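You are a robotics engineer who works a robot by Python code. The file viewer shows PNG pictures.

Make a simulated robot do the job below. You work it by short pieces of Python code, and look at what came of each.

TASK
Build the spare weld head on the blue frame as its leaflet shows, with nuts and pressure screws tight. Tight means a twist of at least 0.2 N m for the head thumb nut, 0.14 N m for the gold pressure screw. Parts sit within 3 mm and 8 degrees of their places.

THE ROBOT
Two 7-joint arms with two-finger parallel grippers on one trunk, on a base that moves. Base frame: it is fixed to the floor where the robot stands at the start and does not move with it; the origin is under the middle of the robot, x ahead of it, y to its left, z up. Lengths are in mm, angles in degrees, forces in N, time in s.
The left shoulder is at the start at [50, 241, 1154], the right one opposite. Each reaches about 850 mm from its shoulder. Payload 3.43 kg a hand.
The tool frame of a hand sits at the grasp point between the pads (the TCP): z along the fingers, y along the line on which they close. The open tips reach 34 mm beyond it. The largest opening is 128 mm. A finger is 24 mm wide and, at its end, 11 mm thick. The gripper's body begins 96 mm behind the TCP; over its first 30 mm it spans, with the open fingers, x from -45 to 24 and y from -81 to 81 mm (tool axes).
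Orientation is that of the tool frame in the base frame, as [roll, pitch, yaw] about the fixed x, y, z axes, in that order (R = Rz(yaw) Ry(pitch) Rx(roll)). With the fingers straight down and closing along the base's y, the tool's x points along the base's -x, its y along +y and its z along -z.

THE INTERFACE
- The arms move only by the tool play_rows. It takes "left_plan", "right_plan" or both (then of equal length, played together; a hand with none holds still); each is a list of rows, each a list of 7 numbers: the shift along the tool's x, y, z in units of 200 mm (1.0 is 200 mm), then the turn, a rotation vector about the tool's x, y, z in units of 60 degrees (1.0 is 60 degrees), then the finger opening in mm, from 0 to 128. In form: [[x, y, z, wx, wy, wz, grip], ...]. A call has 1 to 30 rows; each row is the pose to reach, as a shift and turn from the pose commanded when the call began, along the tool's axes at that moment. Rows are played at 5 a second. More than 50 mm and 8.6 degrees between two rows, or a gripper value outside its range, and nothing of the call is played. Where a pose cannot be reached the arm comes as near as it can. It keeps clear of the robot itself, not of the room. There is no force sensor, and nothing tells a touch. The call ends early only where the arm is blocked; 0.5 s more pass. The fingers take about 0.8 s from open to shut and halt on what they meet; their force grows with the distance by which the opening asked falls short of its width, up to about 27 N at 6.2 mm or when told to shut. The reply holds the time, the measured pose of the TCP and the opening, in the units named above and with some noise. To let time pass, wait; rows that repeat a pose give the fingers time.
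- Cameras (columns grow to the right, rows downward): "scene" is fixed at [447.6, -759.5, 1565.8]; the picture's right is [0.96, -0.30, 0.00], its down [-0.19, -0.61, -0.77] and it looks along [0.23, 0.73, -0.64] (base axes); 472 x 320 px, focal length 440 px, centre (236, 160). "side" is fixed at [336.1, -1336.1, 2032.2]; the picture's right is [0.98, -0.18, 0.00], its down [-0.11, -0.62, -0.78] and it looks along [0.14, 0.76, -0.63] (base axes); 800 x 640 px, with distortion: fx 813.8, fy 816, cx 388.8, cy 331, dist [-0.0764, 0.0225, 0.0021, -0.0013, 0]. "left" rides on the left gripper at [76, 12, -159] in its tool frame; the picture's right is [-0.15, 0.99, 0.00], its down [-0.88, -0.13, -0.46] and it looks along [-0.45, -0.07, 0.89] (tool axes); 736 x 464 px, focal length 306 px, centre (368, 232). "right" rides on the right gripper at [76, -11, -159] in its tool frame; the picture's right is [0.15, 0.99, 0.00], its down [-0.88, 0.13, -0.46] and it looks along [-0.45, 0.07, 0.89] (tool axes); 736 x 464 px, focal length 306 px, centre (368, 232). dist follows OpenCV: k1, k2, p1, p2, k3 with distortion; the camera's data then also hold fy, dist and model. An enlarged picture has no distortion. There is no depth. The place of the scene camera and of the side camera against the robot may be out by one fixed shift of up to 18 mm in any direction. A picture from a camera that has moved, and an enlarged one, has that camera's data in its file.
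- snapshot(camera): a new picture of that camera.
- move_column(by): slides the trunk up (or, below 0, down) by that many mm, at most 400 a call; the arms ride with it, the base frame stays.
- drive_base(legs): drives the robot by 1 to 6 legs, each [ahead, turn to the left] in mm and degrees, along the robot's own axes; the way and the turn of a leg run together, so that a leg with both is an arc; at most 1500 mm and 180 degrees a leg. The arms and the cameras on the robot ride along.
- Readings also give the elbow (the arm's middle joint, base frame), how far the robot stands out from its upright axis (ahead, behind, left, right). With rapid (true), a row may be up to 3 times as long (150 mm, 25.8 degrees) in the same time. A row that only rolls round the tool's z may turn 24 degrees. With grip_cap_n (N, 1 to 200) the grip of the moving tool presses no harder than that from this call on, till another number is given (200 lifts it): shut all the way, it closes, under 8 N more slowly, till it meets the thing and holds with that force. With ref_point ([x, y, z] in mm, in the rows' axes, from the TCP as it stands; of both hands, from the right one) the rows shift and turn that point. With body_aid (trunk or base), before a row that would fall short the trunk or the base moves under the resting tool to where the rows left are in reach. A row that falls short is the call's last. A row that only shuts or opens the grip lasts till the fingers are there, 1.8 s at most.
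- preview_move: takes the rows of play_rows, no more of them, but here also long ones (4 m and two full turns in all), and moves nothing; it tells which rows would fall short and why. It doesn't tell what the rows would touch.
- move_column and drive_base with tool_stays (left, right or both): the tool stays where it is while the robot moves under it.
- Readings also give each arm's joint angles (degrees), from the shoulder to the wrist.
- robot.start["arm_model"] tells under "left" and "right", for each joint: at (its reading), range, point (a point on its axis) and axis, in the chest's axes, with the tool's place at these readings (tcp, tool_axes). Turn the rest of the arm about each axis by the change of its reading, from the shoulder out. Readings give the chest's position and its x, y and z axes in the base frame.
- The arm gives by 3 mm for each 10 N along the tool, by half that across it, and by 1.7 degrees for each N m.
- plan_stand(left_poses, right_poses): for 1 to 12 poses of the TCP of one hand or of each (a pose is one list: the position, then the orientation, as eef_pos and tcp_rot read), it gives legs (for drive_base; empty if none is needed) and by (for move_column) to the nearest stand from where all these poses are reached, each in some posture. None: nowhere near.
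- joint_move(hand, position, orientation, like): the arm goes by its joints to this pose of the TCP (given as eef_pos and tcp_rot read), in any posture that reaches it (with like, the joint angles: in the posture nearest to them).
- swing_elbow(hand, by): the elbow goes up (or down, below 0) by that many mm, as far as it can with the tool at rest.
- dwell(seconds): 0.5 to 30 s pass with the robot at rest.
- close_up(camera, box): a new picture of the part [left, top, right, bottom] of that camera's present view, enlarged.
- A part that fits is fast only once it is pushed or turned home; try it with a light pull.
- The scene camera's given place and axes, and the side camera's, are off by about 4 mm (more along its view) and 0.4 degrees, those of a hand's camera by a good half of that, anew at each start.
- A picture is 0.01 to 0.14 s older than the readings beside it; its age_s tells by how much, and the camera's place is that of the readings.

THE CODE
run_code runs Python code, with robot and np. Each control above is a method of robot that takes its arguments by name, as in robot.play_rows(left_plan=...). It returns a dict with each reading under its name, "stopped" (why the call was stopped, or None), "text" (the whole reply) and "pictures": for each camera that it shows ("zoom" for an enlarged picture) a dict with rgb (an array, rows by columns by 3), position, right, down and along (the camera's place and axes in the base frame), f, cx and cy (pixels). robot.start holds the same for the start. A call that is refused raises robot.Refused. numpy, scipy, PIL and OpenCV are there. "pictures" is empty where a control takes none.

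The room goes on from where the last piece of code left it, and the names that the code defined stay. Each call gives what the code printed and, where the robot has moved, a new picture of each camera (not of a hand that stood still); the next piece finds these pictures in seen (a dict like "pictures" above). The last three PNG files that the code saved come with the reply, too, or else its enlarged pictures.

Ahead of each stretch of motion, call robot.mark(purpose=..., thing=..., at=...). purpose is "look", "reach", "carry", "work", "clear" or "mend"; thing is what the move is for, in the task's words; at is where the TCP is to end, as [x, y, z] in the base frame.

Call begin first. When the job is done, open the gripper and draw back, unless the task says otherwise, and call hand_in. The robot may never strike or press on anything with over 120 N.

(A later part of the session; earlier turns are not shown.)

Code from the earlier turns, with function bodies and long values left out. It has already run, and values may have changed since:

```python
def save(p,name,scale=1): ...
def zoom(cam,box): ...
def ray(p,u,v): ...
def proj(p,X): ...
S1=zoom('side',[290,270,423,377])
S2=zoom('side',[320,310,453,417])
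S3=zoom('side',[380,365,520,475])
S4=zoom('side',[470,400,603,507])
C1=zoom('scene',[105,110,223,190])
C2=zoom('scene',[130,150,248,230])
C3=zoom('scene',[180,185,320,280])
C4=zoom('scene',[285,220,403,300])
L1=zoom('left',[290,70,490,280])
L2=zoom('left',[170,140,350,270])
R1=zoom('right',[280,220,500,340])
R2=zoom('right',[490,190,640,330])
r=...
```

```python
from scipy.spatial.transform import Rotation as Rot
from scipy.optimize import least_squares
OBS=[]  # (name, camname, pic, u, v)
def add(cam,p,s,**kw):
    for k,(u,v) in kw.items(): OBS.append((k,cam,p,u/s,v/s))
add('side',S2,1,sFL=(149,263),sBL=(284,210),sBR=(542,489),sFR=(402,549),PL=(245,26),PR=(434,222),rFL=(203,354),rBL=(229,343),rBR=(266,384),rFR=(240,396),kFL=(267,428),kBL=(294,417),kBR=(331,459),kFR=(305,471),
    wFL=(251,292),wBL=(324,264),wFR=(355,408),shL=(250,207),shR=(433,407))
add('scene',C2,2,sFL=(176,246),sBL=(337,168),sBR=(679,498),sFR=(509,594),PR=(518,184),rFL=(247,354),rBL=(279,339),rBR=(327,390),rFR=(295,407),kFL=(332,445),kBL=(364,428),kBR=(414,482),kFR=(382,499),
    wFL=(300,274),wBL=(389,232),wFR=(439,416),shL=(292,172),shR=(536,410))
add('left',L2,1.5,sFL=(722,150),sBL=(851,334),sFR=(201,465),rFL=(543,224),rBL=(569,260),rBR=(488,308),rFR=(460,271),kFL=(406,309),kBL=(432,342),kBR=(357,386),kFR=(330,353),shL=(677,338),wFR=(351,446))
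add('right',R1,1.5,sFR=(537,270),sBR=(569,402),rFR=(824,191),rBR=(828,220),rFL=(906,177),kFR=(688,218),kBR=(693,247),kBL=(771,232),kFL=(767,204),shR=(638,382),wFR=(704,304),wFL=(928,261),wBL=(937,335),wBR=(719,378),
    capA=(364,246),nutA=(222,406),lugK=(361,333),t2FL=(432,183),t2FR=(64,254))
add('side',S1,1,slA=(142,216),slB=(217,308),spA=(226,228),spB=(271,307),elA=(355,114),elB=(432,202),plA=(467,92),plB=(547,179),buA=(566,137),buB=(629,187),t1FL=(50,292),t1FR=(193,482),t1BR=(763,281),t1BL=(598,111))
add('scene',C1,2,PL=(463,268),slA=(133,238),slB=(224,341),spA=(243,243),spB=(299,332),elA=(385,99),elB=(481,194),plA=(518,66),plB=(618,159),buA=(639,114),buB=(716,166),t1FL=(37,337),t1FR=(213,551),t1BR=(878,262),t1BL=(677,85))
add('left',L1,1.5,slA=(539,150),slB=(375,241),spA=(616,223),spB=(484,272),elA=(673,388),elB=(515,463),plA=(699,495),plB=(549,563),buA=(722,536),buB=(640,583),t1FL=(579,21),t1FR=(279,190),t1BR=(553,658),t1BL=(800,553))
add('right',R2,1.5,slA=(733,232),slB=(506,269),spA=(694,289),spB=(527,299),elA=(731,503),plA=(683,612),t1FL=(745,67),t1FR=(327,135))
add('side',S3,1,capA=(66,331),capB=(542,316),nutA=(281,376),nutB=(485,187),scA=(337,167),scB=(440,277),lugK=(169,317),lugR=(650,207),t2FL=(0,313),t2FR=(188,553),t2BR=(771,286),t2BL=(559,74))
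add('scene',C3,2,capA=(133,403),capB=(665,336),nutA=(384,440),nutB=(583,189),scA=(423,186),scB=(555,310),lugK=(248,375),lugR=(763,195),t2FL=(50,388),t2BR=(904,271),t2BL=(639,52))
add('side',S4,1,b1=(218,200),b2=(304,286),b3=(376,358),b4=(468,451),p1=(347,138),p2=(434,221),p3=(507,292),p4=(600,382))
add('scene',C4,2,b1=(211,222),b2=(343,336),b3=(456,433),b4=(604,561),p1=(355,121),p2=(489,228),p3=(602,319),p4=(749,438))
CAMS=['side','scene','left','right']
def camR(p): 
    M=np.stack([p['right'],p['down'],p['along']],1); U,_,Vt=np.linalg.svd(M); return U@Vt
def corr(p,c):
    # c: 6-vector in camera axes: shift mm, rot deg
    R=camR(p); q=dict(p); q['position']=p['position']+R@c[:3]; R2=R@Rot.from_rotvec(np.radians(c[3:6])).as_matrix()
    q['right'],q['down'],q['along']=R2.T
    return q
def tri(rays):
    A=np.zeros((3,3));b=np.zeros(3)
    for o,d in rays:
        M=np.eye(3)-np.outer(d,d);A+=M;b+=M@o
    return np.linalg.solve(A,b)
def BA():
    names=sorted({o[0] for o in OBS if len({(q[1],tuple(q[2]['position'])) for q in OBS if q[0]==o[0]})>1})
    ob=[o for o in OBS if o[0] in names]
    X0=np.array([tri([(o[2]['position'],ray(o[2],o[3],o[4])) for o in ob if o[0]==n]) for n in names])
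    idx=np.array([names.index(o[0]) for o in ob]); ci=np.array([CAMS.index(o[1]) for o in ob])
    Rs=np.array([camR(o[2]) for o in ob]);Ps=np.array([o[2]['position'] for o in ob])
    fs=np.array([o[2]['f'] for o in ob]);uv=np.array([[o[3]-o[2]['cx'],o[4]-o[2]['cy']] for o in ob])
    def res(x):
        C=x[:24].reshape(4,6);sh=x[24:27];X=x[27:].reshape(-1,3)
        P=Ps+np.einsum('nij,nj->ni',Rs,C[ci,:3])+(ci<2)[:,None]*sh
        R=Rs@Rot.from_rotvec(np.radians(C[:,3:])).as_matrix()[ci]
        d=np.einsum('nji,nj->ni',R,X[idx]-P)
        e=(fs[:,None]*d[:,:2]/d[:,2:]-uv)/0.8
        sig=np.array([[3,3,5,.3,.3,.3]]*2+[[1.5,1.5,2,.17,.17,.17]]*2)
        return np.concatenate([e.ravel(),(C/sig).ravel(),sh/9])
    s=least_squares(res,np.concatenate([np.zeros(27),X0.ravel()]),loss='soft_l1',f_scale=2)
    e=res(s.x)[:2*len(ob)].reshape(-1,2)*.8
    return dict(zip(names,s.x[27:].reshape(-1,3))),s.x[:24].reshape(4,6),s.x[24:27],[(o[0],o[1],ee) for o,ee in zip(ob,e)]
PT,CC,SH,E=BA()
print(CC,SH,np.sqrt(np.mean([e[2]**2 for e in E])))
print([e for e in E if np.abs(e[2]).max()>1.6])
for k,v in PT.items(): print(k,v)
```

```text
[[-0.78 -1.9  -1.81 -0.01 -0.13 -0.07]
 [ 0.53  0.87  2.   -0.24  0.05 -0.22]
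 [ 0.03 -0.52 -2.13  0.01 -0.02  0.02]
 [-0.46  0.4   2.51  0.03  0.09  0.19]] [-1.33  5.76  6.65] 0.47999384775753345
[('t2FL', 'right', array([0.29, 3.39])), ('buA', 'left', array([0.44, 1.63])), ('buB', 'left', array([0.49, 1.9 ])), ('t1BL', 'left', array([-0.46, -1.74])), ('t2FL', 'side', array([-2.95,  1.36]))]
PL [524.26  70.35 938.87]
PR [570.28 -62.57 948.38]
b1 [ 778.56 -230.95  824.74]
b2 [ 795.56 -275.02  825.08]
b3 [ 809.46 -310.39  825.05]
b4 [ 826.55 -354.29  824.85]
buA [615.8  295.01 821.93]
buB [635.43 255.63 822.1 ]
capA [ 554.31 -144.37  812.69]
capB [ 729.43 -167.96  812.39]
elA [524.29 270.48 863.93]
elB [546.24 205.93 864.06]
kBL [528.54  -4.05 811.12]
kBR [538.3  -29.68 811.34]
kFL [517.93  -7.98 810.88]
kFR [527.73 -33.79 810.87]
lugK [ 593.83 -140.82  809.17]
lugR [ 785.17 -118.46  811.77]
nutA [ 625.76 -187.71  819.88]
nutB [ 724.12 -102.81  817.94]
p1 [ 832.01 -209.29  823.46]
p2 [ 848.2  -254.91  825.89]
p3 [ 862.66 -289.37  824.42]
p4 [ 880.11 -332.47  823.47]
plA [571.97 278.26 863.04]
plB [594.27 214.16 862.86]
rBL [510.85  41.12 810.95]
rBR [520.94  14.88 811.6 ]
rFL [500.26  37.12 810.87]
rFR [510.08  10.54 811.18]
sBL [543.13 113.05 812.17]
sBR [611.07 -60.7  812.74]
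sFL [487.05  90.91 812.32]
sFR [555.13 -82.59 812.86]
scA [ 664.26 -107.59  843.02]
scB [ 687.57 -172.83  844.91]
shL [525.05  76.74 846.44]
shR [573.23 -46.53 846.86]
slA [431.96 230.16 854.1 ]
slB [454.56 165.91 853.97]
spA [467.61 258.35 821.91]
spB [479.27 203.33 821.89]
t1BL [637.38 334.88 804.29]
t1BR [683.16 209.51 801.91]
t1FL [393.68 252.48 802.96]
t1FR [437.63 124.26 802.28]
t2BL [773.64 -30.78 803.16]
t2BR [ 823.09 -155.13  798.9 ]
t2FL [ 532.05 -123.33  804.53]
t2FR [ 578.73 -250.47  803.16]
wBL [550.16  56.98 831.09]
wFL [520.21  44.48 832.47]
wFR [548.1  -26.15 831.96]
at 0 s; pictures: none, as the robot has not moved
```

```python
ctr=(PT['sFL']+PT['sBL']+PT['sFR']+PT['sBR'])/4
d=(PT['sFL']+PT['sBL']-PT['sFR']-PT['sBR']); TH=np.degrees(np.arctan2(-d[0],d[1])); print(ctr,TH)
def Rz(a): return Rot.from_euler('z',a,degrees=True).as_matrix()
O=np.array([ctr[0],ctr[1],0.]); RB=Rz(TH)
def toB(X): return (np.asarray(X,float)-O)@RB
def toW(X): return np.asarray(X,float)@RB.T+O
for k,v in PT.items(): print(k,toB(v),end='; ')
def cc(cam,p):
    q=corr(p,CC[CAMS.index(cam)])
    if cam in('side','scene'): q['position']=q['position']+SH
    return q
def hit(p,u,v,z):
    d=ray(p,u,v); return p['position']+d*(z-p['position'][2])/d[2]
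print()
pr=cc('right',robot.start['pictures']['right'])
print('edge',toB(hit(pr,600,168,800)),toB(hit(pr,300,239,800)),toB(hit(pr,20,298,800)))
print('leg',toB(hit(pr,540,112,30)),toB(hit(pr,108,20,30)))
print('robot',toB([0,0,0]))
F1=zoom('scene',[90,10,170,110]);save(F1,'a.png',2)
F2=zoom('side',[0,330,390,640]);save(F2,'b.png',1)
F3=zoom('scene',[30,100,110,220]);save(F3,'c.png',2)
```

```text
[549.1   15.17 812.52] 21.3916742332031
PL [ -2.99  60.44 938.87]; PR [ -8.63 -80.11 948.38]; b1 [ 123.89 -312.86  824.74]; b2 [ 123.64 -360.1   825.08]; b3 [ 123.68 -398.09  825.05]; b4 [ 123.59 -445.21  824.85]; buA [164.18 236.23 821.93]; buB [168.09 192.41 822.1 ]; capA [ -53.34 -150.45  812.69]; capB [ 101.11 -236.29  812.39]; elA [ 70.03 246.77 863.93]; elB [ 66.92 178.66 864.06]; kBL [-26.15 -10.4  811.12]; kBR [-26.41 -37.82 811.34]; kFL [-37.47 -10.19 810.88]; kFR [-37.75 -37.79 810.87]; lugK [ -15.24 -161.56  809.17]; lugR [ 171.07 -210.53  811.77]; nutA [  -2.62 -216.86  819.88]; nutB [ 119.94 -173.69  817.94]; p1 [ 181.55 -312.18  823.46]; p2 [ 179.99 -360.57  825.89]; p3 [ 180.88 -397.93  824.42]; p4 [ 181.42 -444.43  823.47]; plA [117.26 236.63 863.04]; plB [114.65 168.81 862.86]; rBL [-26.14  38.11 810.95]; rBR [-26.32  10.   811.6 ]; rFL [-37.46  38.26 810.87]; rFR [-38.01   9.93 811.18]; sBL [ 30.15  93.32 812.17]; sBR [ 30.03 -93.25 812.74]; sFL [-30.15  93.16 812.32]; sFR [-30.03 -93.23 812.86]; scA [  62.46 -156.31  843.02]; scB [  60.37 -225.55  844.91]; shL [  0.07  66.1  846.44]; shR [ -0.03 -66.25 846.86]; slA [-30.64 242.91 854.1 ]; slB [-33.05 174.84 853.97]; spA [ 12.82 256.16 821.91]; spB [  3.61 200.67 821.89]; t1BL [198.81 265.48 804.29]; t1BR [195.72 132.06 801.91]; t1FL [-58.15 277.65 802.96]; t1FR [-64.   142.24 802.28]; t2BL [ 192.32 -124.68  803.16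]; t2BR [ 193.01 -258.5   798.9 ]; t2FL [ -66.39 -122.74  804.53]; t2FR [ -69.3  -258.15  803.16]; wBL [ 16.25  38.55 831.09]; wFL [-16.21  37.83 832.47]; wFR [-16.   -38.11 831.96]; 
edge [-120.97  266.72  800.  ] [-108.28 -231.75  800.  ] [-108.84 -800.1   800.  ]
leg [-60.53 554.29  30.  ] [-688.68 -867.34   30.  ]
robot [-516.8   186.16    0.  ]
at 0 s; pictures: a.png, b.png, c.png
```

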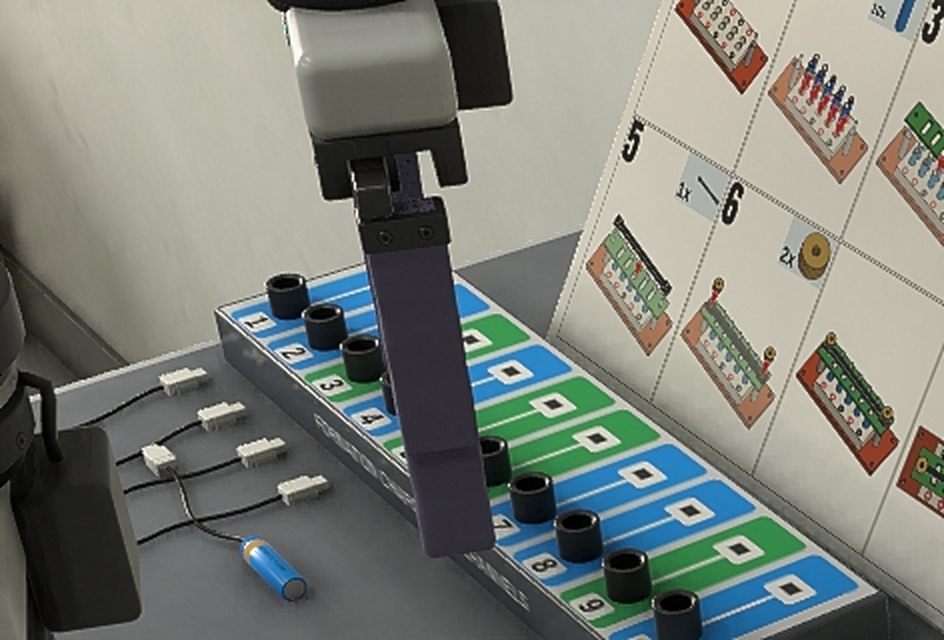

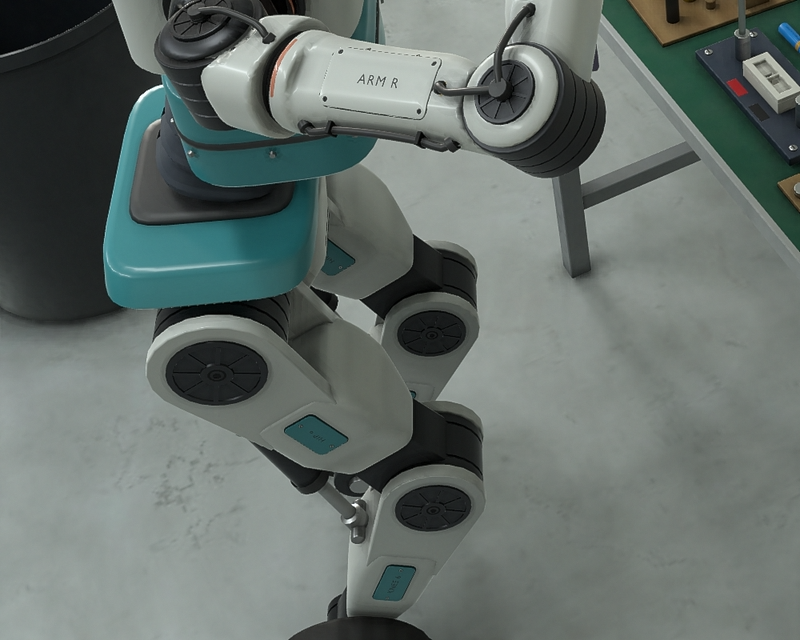

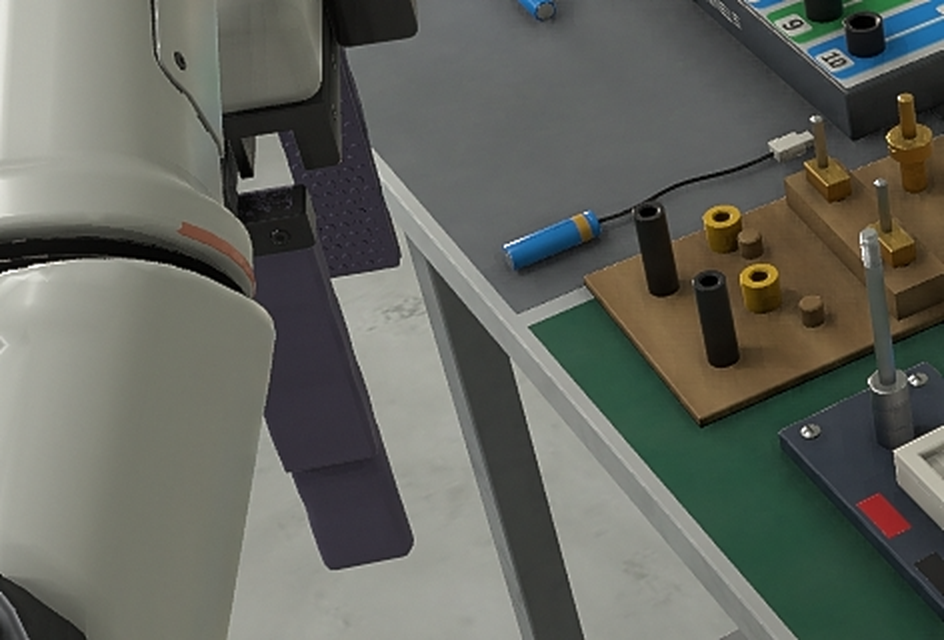

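```python
AM=robot.start['arm_model']
def fk(h,q):
    m=AM[h];R=np.eye(3);t=np.zeros(3);pts=[]
    for a,p,dq in zip(m['axis'],m['point'],np.radians(np.array(q)-m['at'])):
        a=np.array(a)/np.linalg.norm(a);p=np.array(p);pts.append(R@p+t)
        Ri=Rot.from_rotvec(a*dq).as_matrix(); t=R@(p-Ri@p)+t; R=R@Ri
    return R@np.array(m['tcp'])+t, R@np.array(m['tool_axes']).T, np.array(pts)
DOWN=np.diag([-1.,1,-1])
def ik(h,P,R,q0=None):
    m=AM[h];rg=np.array(m['range']);q0=np.array(m['at'] if q0 is None else q0,float)
    rg2=rg.copy();rg2[6]=[-400,400]
    q0=np.clip(q0,rg2[:,0]+.5,rg2[:,1]-.5)
    def res(q):
        p,r,_=fk(h,q); return np.concatenate([p-P,300*Rot.from_matrix(r@R.T).as_rotvec(),0.003*(q-q0)[:6]])
    s=least_squares(res,q0,bounds=(rg2[:,0],rg2[:,1])); return s.x,np.linalg.norm(res(s.x)[:6])
tests={'left':[(70,247,860,90),(70,247,860,-90),(0,-19,860,-90),(0,-19,860,90),(164,236,845,0),(0,-66,1000,0),(-33,175,870,0),(0,19,1000,0)],
       'right':[(181,-379,850,90),(181,-379,850,-90),(124,-379,850,-90),(0,0,990,90),(0,0,990,-90),(0,66,960,0),(0,-66,960,0),(-53,-150,840,0),(171,-200,850,0),(0,66,1020,0)]}
for stand in [(-400,-60,0,1154),(-380,-40,0,1154),(-400,-20,-10,1154)]:
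    print(stand)
    for h in tests:
        for u,v,z,ps in tests[h]:
            P=Rz(-stand[2])@np.array([u-stand[0],v-stand[1],z-stand[3]]);R=Rz(ps-stand[2])@DOWN
            q0=np.array(AM[h]['at']);q0[6]+=ps*(1 if h=='left' else -1)
            q,e=ik(h,P,R,q0); print(h,(u,v,z,ps),q.round(0),round(e,1),fk(h,q)[2][3].round(0))
```

```text
(-400, -60, 0, 1154)
left (70, 247, 860, 90) [ 76.  57. -82.  98.  82. -88. 131.] 0.0 [232. 490. -42.]
left (70, 247, 860, -90) [ 76.  57. -82.  98.  82. -88. -49.] 0.0 [232. 490. -42.]
left (0, -19, 860, -90) [ 77.  21. -86. 104.  78. -92.  -8.] 0.0 [339. 335. -64.]
left (0, -19, 860, 90) [ 77.  21. -86. 104.  78. -92. 172.] 0.0 [339. 335. -64.]
left (164, 236, 845, 0) [ 77.  40. -82.  70.  81. -87.  30.] 0.0 [294. 426. -52.]
left (0, -66, 1000, 0) [  92.   11.  -77.   96.   93. -103.   86.] 0.0 [357. 284.  14.]
left (-33, 175, 870, 0) [ 76.  59. -83. 124.  81. -89.  65.] 0.0 [220. 497. -42.]
left (0, 19, 1000, 0) [  90.   27.  -75.  107.   95. -104.   81.] 0.0 [336. 363.   7.]
right (181, -379, 850, 90) [  80.   39.  -84.   63.  -97.   86. -246.] 0.0 [ 299. -421.  -43.]
right (181, -379, 850, -90) [ 80.  39. -84.  63. -97.  86. -66.] 0.0 [ 299. -421.  -43.]
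right (124, -379, 850, -90) [ 77.  49. -83.  82. -98.  86. -57.] 0.0 [ 262. -464.  -46.]
right (0, 0, 990, 90) [  94.    2.  -81.   88.  -87.   99. -184.] 0.0 [ 360. -234.   23.]
right (0, 0, 990, -90) [ 94.   2. -81.  88. -87.  99.  -4.] 0.0 [ 360. -234.   23.]
right (0, 66, 960, 0) [ 92. -10. -85.  75. -89.  95. -95.] 0.0 [ 352. -170.   14.]
right (0, -66, 960, 0) [ 89.  15. -81. 100. -89.  98. -95.] 0.0 [ 355. -300.   -2.]
right (-53, -150, 840, 0) [  74.   32.  -89.  119. -105.   90.  -93.] 0.0 [ 313. -389.  -74.]
right (171, -200, 850, 0) [  81.   21.  -87.   65.  -98.   86. -136.] 0.0 [ 343. -334.  -46.]
right (0, 66, 1020, 0) [ 99. -10. -81.  72. -84. 100. -96.] 0.0 [ 347. -165.   49.]
(-380, -40, 0, 1154)
left (70, 247, 860, 90) [ 76.  57. -82. 104.  81. -88. 137.] 0.0 [230. 491. -43.]
left (70, 247, 860, -90) [ 76.  57. -82. 104.  81. -88. -43.] 0.0 [230. 491. -43.]
left (0, -19, 860, -90) [ 77.  18. -87. 106.  78. -92.  -3.] 0.0 [343. 319. -65.]
left (0, -19, 860, 90) [ 77.  18. -87. 106.  78. -92. 177.] 0.0 [343. 319. -66.]
left (164, 236, 845, 0) [ 77.  42. -82.  78.  81. -87.  35.] 0.0 [288. 433. -53.]
left (0, -66, 1000, 0) [  92.    8.  -77.   97.   94. -103.   90.] 0.0 [359. 266.  15.]
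left (-33, 175, 870, 0) [ 75.  57. -84. 128.  80. -90.  71.] 0.0 [229. 491. -45.]
left (0, 19, 1000, 0) [  91.   24.  -75.  109.   96. -104.   86.] 0.0 [342. 348.   8.]
right (181, -379, 850, 90) [  79.   45.  -83.   69.  -97.   86. -246.] 0.0 [ 281. -445.  -44.]
right (181, -379, 850, -90) [ 79.  45. -83.  69. -97.  86. -66.] 0.0 [ 281. -445.  -44.]
right (124, -379, 850, -90) [ 76.  55. -82.  87. -98.  86. -58.] 0.0 [ 241. -482.  -44.]
right (0, 0, 990, 90) [  93.    6.  -80.   96.  -86.  100. -180.] 0.0 [ 360. -255.   20.]
right (0, 0, 990, -90) [ 93.   6. -80.  96. -86. 100.  -0.] 0.0 [ 360. -255.   20.]
right (0, 66, 960, 0) [ 92.  -5. -84.  84. -89.  96. -91.] 0.0 [ 357. -192.   11.]
right (0, -66, 960, 0) [ 88.  19. -80. 107. -89.  99. -92.] 0.0 [ 350. -321.   -6.]
right (-53, -150, 840, 0) [  73.   36.  -89.  125. -106.   91.  -91.] 0.0 [ 300. -409.  -75.]
right (171, -200, 850, 0) [  80.   27.  -86.   74.  -99.   87. -133.] 0.0 [ 331. -364.  -49.]
right (0, 66, 1020, 0) [ 98.  -6. -80.  81. -83. 100. -91.] 0.0 [ 353. -188.   46.]
(-400, -20, -10, 1154)
left (70, 247, 860, 90) [ 76.  69. -84. 109.  83. -85. 140.] 0.0 [176. 523. -30.]
left (70, 247, 860, -90) [ 76.  69. -84. 109.  83. -85. -40.] 0.0 [176. 523. -30.]
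left (0, -19, 860, -90) [ 77.  27. -86. 109.  78. -92.   1.] 0.0 [328. 364. -64.]
left (0, -19, 860, 90) [ 77.  27. -86. 109.  78. -92. 181.] 0.0 [328. 364. -64.]
left (164, 236, 845, 0) [ 75.  54. -82.  84.  82. -86.  40.] 0.0 [242. 481. -47.]
left (0, -66, 1000, 0) [  91.   17.  -77.  100.   94. -103.   94.] 0.0 [352. 312.  11.]
left (-33, 175, 870, 0) [ 75.  67. -85. 133.  80. -88.  75.] 0.0 [184. 519. -33.]
left (0, 19, 1000, 0) [  90.   32.  -74.  113.   96. -104.   91.] 0.0 [322. 391.   5.]
right (181, -379, 850, 90) [  82.   20.  -87.   39.  -95.   85. -261.] 0.0 [ 345. -329.  -39.]
right (181, -379, 850, -90) [ 82.  20. -87.  39. -95.  85. -81.] 0.0 [ 345. -330.  -39.]
right (124, -379, 850, -90) [ 80.  35. -85.  66. -97.  86. -69.] 0.0 [ 312. -401.  -45.]
right (0, 0, 990, 90) [  94.   -3.  -82.   84.  -86.   98. -193.] 0.0 [ 358. -206.   27.]
right (0, 0, 990, -90) [ 94.  -3. -82.  84. -86.  98. -13.] 0.0 [ 358. -206.   27.]
right (0, 66, 960, 0) [  93.  -15.  -85.   72.  -88.   95. -103.] 0.0 [ 344. -143.   17.]
right (0, -66, 960, 0) [  90.    9.  -82.   95.  -90.   98. -104.] 0.0 [ 359. -271.    2.]
right (-53, -150, 840, 0) [  75.   27.  -89.  114. -104.   90. -104.] 0.0 [ 325. -366.  -72.]
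right (171, -200, 850, 0) [  82.    8.  -88.   49.  -96.   85. -148.] 0.0 [ 357. -262.  -41.]
right (0, 66, 1020, 0) [ 100.  -15.  -81.   69.  -84.   99. -104.] 0.0 [ 339. -140.   52.]
at 0 s; pictures: none, as the robot has not moved
```

```python
Z=zoom('side',[0,0,800,640]); Zc=cc('side',Z); save(Z,'a.png')
print(Z['f'],Z['cx'],Z['cy'])
for n,(u,v,z) in dict(bin1=(40,486,0),bin2=(60,280,700),leg=(277,464,0),wheel=(185,636,330),knee=(207,520,450)).items(): print(n,hit(Zc,u,v,z),toB(hit(Zc,u,v,z)))
def pose(u,v,z,ps): 
    return list(toW([u,v,z]))+list(Rot.from_matrix(Rz(TH+ps)@DOWN).as_euler('xyz',degrees=True))
r=robot.plan_stand(left_poses=[pose(70,247,860,0),pose(164,236,845,0),pose(0,-66,1000,0)],right_poses=[pose(181,-379,850,-90),pose(0,66,1000,0),pose(171,-200,850,-90)])
print(r['text'])
```

```text
788.8 387.3 332.5
bin1 [-494.24  550.95    0.  ] [-776.04  879.42    0.  ]
bin2 [-274.42  702.87  700.  ] [-515.95  940.69  700.  ]
leg [284.36 506.84   0.  ] [-67.17 554.36   0.  ]
wheel [  43.32 -281.32  330.  ] [-579.07  -91.59  330.  ]
knee [111.87 -49.94 450.  ] [-430.85   98.85  450.  ]
legs: [[0.0, -14.0], [309.2, 0.0], [0.0, 29.0]]
by: 0.0
at 0 s; pictures: scene, side, a.png
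```

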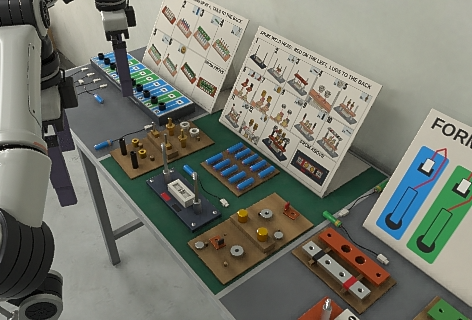

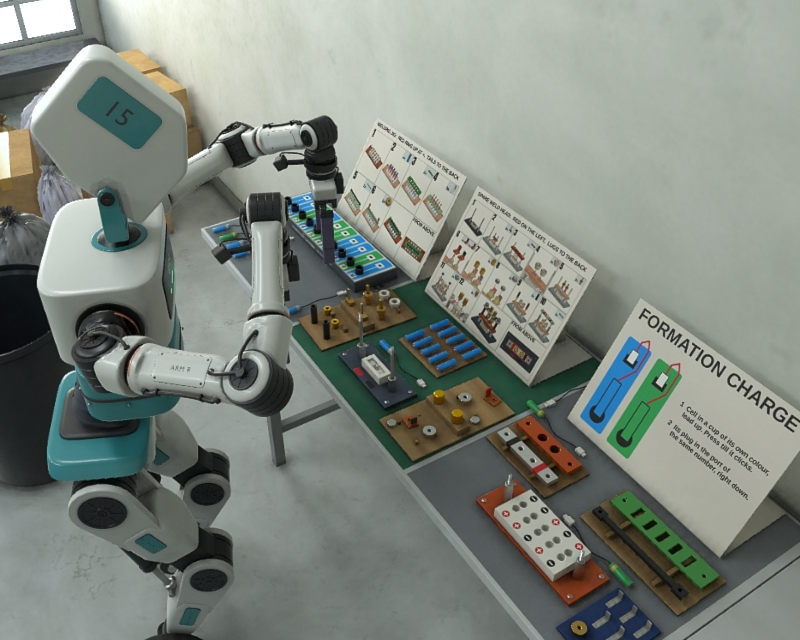

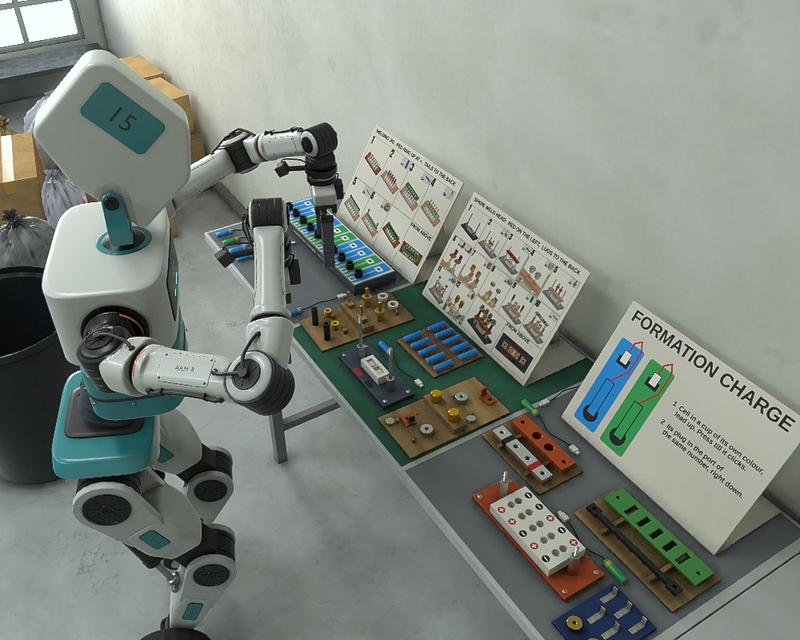

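```python
def Rof(rpy): return Rot.from_euler('xyz',rpy,degrees=True).as_matrix()
def prev(h,P,R):
    P0=np.array(robot.start[h+'_eef_pos']);R0=Rof(robot.start[h+'_tcp_rot'])
    row=list(R0.T@(np.array(P)-P0)/200)+list(np.degrees(Rot.from_matrix(R0.T@R).as_rotvec())/60)+[60]
    r=robot.preview_move(**{h+'_plan':[row]}); return r['text']
for P,ps in [((571,-329,850),-90),((540,-329,850),-90),((390,116,1000),0),((390,116,940),0),((561,-150,850),-90),((390,50,990),-90)]:
    print(P,ps,prev('right',P,Rz(ps)@DOWN))
for P,ps in [((460,297,860),90),((460,297,860),-90),((554,286,845),0),((390,-16,1000),0),((390,31,860),-90),((390,69,860),90)]:
    print(P,ps,prev('left',P,Rz(ps)@DOWN))
```

```text
(571, -329, 850) -90 every row is in reach
(540, -329, 850) -90 every row is in reach
(390, 116, 1000) 0 every row is in reach
(390, 116, 940) 0 every row is in reach
(561, -150, 850) -90 every row is in reach
(390, 50, 990) -90 every row is in reach
(460, 297, 860) 90 every row is in reach
(460, 297, 860) -90 every row is in reach
(554, 286, 845) 0 every row is in reach
(390, -16, 1000) 0 every row is in reach
(390, 31, 860) -90 every row is in reach
(390, 69, 860) 90 every row is in reach
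at 0 s; pictures: scene, side
```

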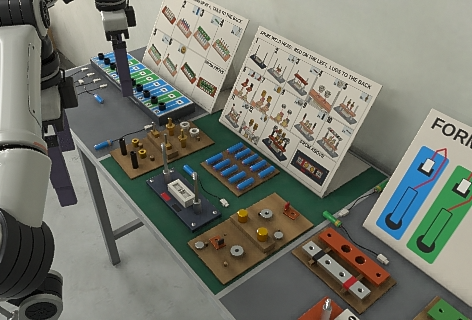

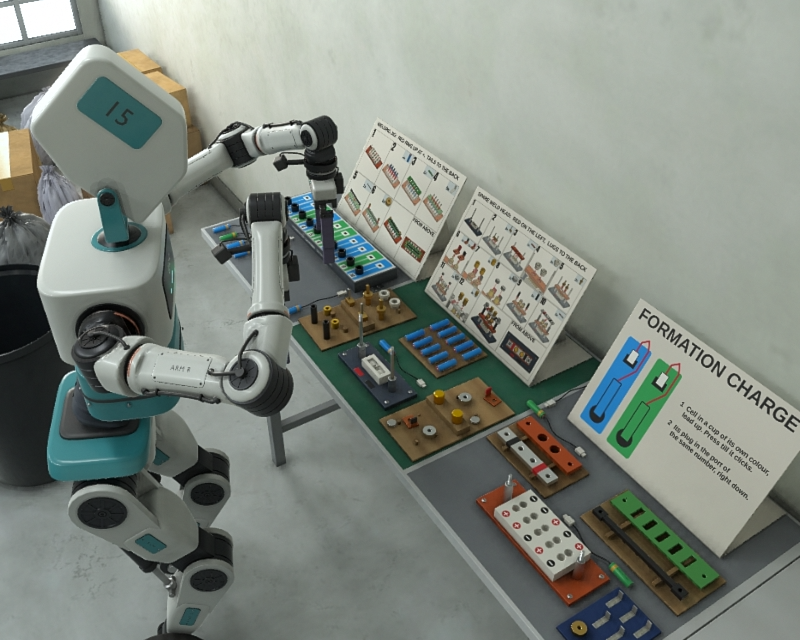

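```python
def sim(legs):
    x=np.zeros(2);h=0
    for s,a in legs:
        for i in range(50):
            h+=a/100; x+=s/50*np.array([np.cos(np.radians(h)),np.sin(np.radians(h))]); h+=a/100
    return x,h
tgt=toW([-378,-45,0])[:2]
s=least_squares(lambda p: sim([(40,p[0]),(p[1],0),(40,TH-p[0])])[0]-tgt,[-45,200])
legs=[[40,s.x[0]],[s.x[1],0],[40,TH-s.x[0]]]; print(legs,tgt)
robot.mark(purpose='reach',thing='electrodes on the left tray, by the blue frame',at=[float(a) for a in toW([88,158,1077])])
r=robot.drive_base(legs=[[float(a),float(b)] for a,b in legs]); print(r['text']); last=r
```

```text
[[40, np.float64(-45.2431031855023)], [np.float64(199.70204349303802), 0], [40, np.float64(66.6347774187054)]] [ 213.55 -164.61]
time: 6.8
left_eef_pos: [561.9, 213.3, 1076.0]
left_tcp_rot: [-179.9, 0.0, -156.3]
left_gripper_width: 127.9
left_joint angles: [97.8, 39.4, -71.5, 93.5, 98.0, -112.9, 56.8]
left_elbow: [318.4, 345.3, 1193.8]
right_eef_pos: [589.1, -162.2, 1114.7]
right_tcp_rot: [179.9, 0.0, -156.4]
right_gripper_width: 127.9
right_joint angles: [101.8, 37.4, -63.8, 114.6, -65.5, 115.2, -94.9]
right_elbow: [657.9, -423.2, 1217.7]
trunk travel left (down, up): [-325.0, 76.0]
robot x, y, heading: [215.0, -160.0, 23.9]
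stands out: [513.0, 280.0, 494.0, 483.0]
chest position: [215.8, -160.8, 1152.5]
chest axes: [[0.9161, 0.4009, 0.0002], [-0.4009, 0.9161, -0.0001], [-0.0002, 0.0, 1.0]]
at 7 s; pictures: scene, right, left, side
```

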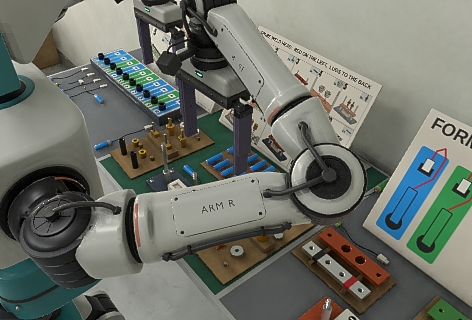

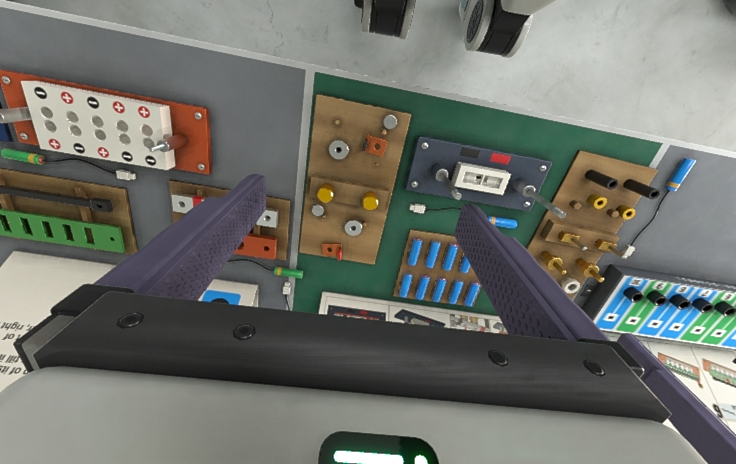

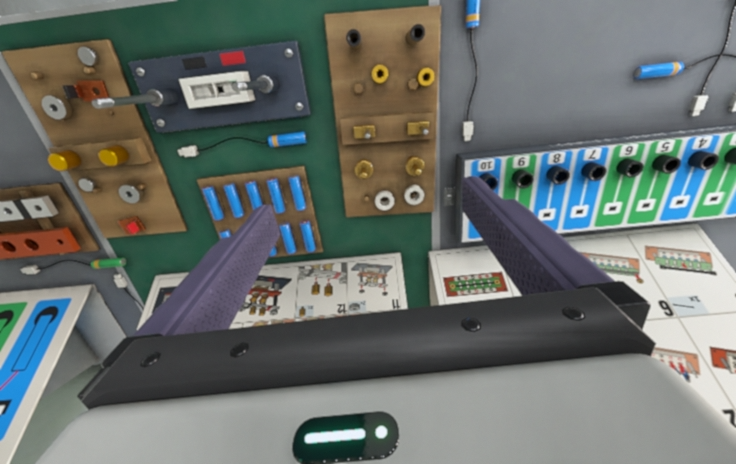

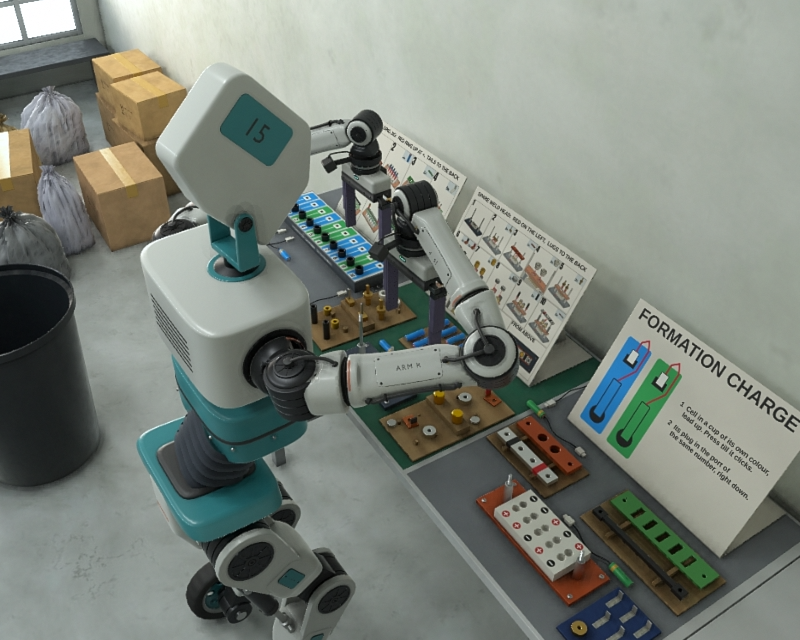

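```python
def zat(cam,B,half=None,mm=None):
    """zoom camera at bench point B; mm = field width in mm"""
    p=robot.snapshot(camera=cam)['pictures'][cam]
    X=toW(B);c=proj(cc(cam,p),X);H_,W_=p['rgb'].shape[:2]
    dist=(X-p['position'])@p['along']
    hw=max(W_/12,(mm or 0)/2*p['f']/dist);hh=hw*H_/W_
    cx=np.clip(c[0],hw,W_-hw);cy=np.clip(c[1],hh,H_-hh)
    return zoom(cam,[int(round(cx-hw)),int(round(cy-hh)),int(round(cx+hw)),int(round(cy+hh))])
for h in('left','right'):
    for rr in (robot.start,last):
        p=rr['pictures'].get(h) or seen[h]
        R=Rof(rr[h+'_tcp_rot']); print(h,p['position'],R.T@(p['position']-rr[h+'_eef_pos']),R.T@p['along']*100,R.T@p['right']*100)
L3=zat('left',(0,0,830),mm=260);save(L3,'l3.png',1.5)
L4=zat('left',(10,210,830),mm=200);save(L4,'l4.png',1.5)
L5=zat('left',(120,210,830),mm=170);save(L5,'l5.png',1.5)
R3=zat('right',(0,20,830),mm=260);save(R3,'r3.png',1.5)
R4=zat('right',(-10,-190,820),mm=200);save(R4,'r4.png',1.5)
R5=zat('right',(130,-220,820),mm=240);save(R5,'r5.png',1.5)
R6=zat('right',(60,210,830),mm=380);save(R6,'r6.png',1.5)
L6=zat('left',(60,-190,820),mm=380);save(L6,'l6.png',1.5)
```

```text
left [ 389.4  215.3 1237.7] [  76.38   12.73 -160.3 ] [-44.95  -6.85  89.07] [-14.75  98.9    0.16]
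left [ 486.2  191.5 1236.9] [  78.08   10.19 -160.92] [-44.96  -6.67  89.08] [-14.65  98.91   0.01]
right [ 263.1 -160.7 1273.2] [  77.5  -11.8 -159.1] [-45.     6.76  89.05] [14.64 98.93 -0.12]
right [ 523.2 -202.2 1273.8] [  76.4    -9.99 -159.12] [-45.     6.5   89.07] [14.64 98.92  0.19]
at 7 s; pictures: r5.png, r6.png, l6.png
```

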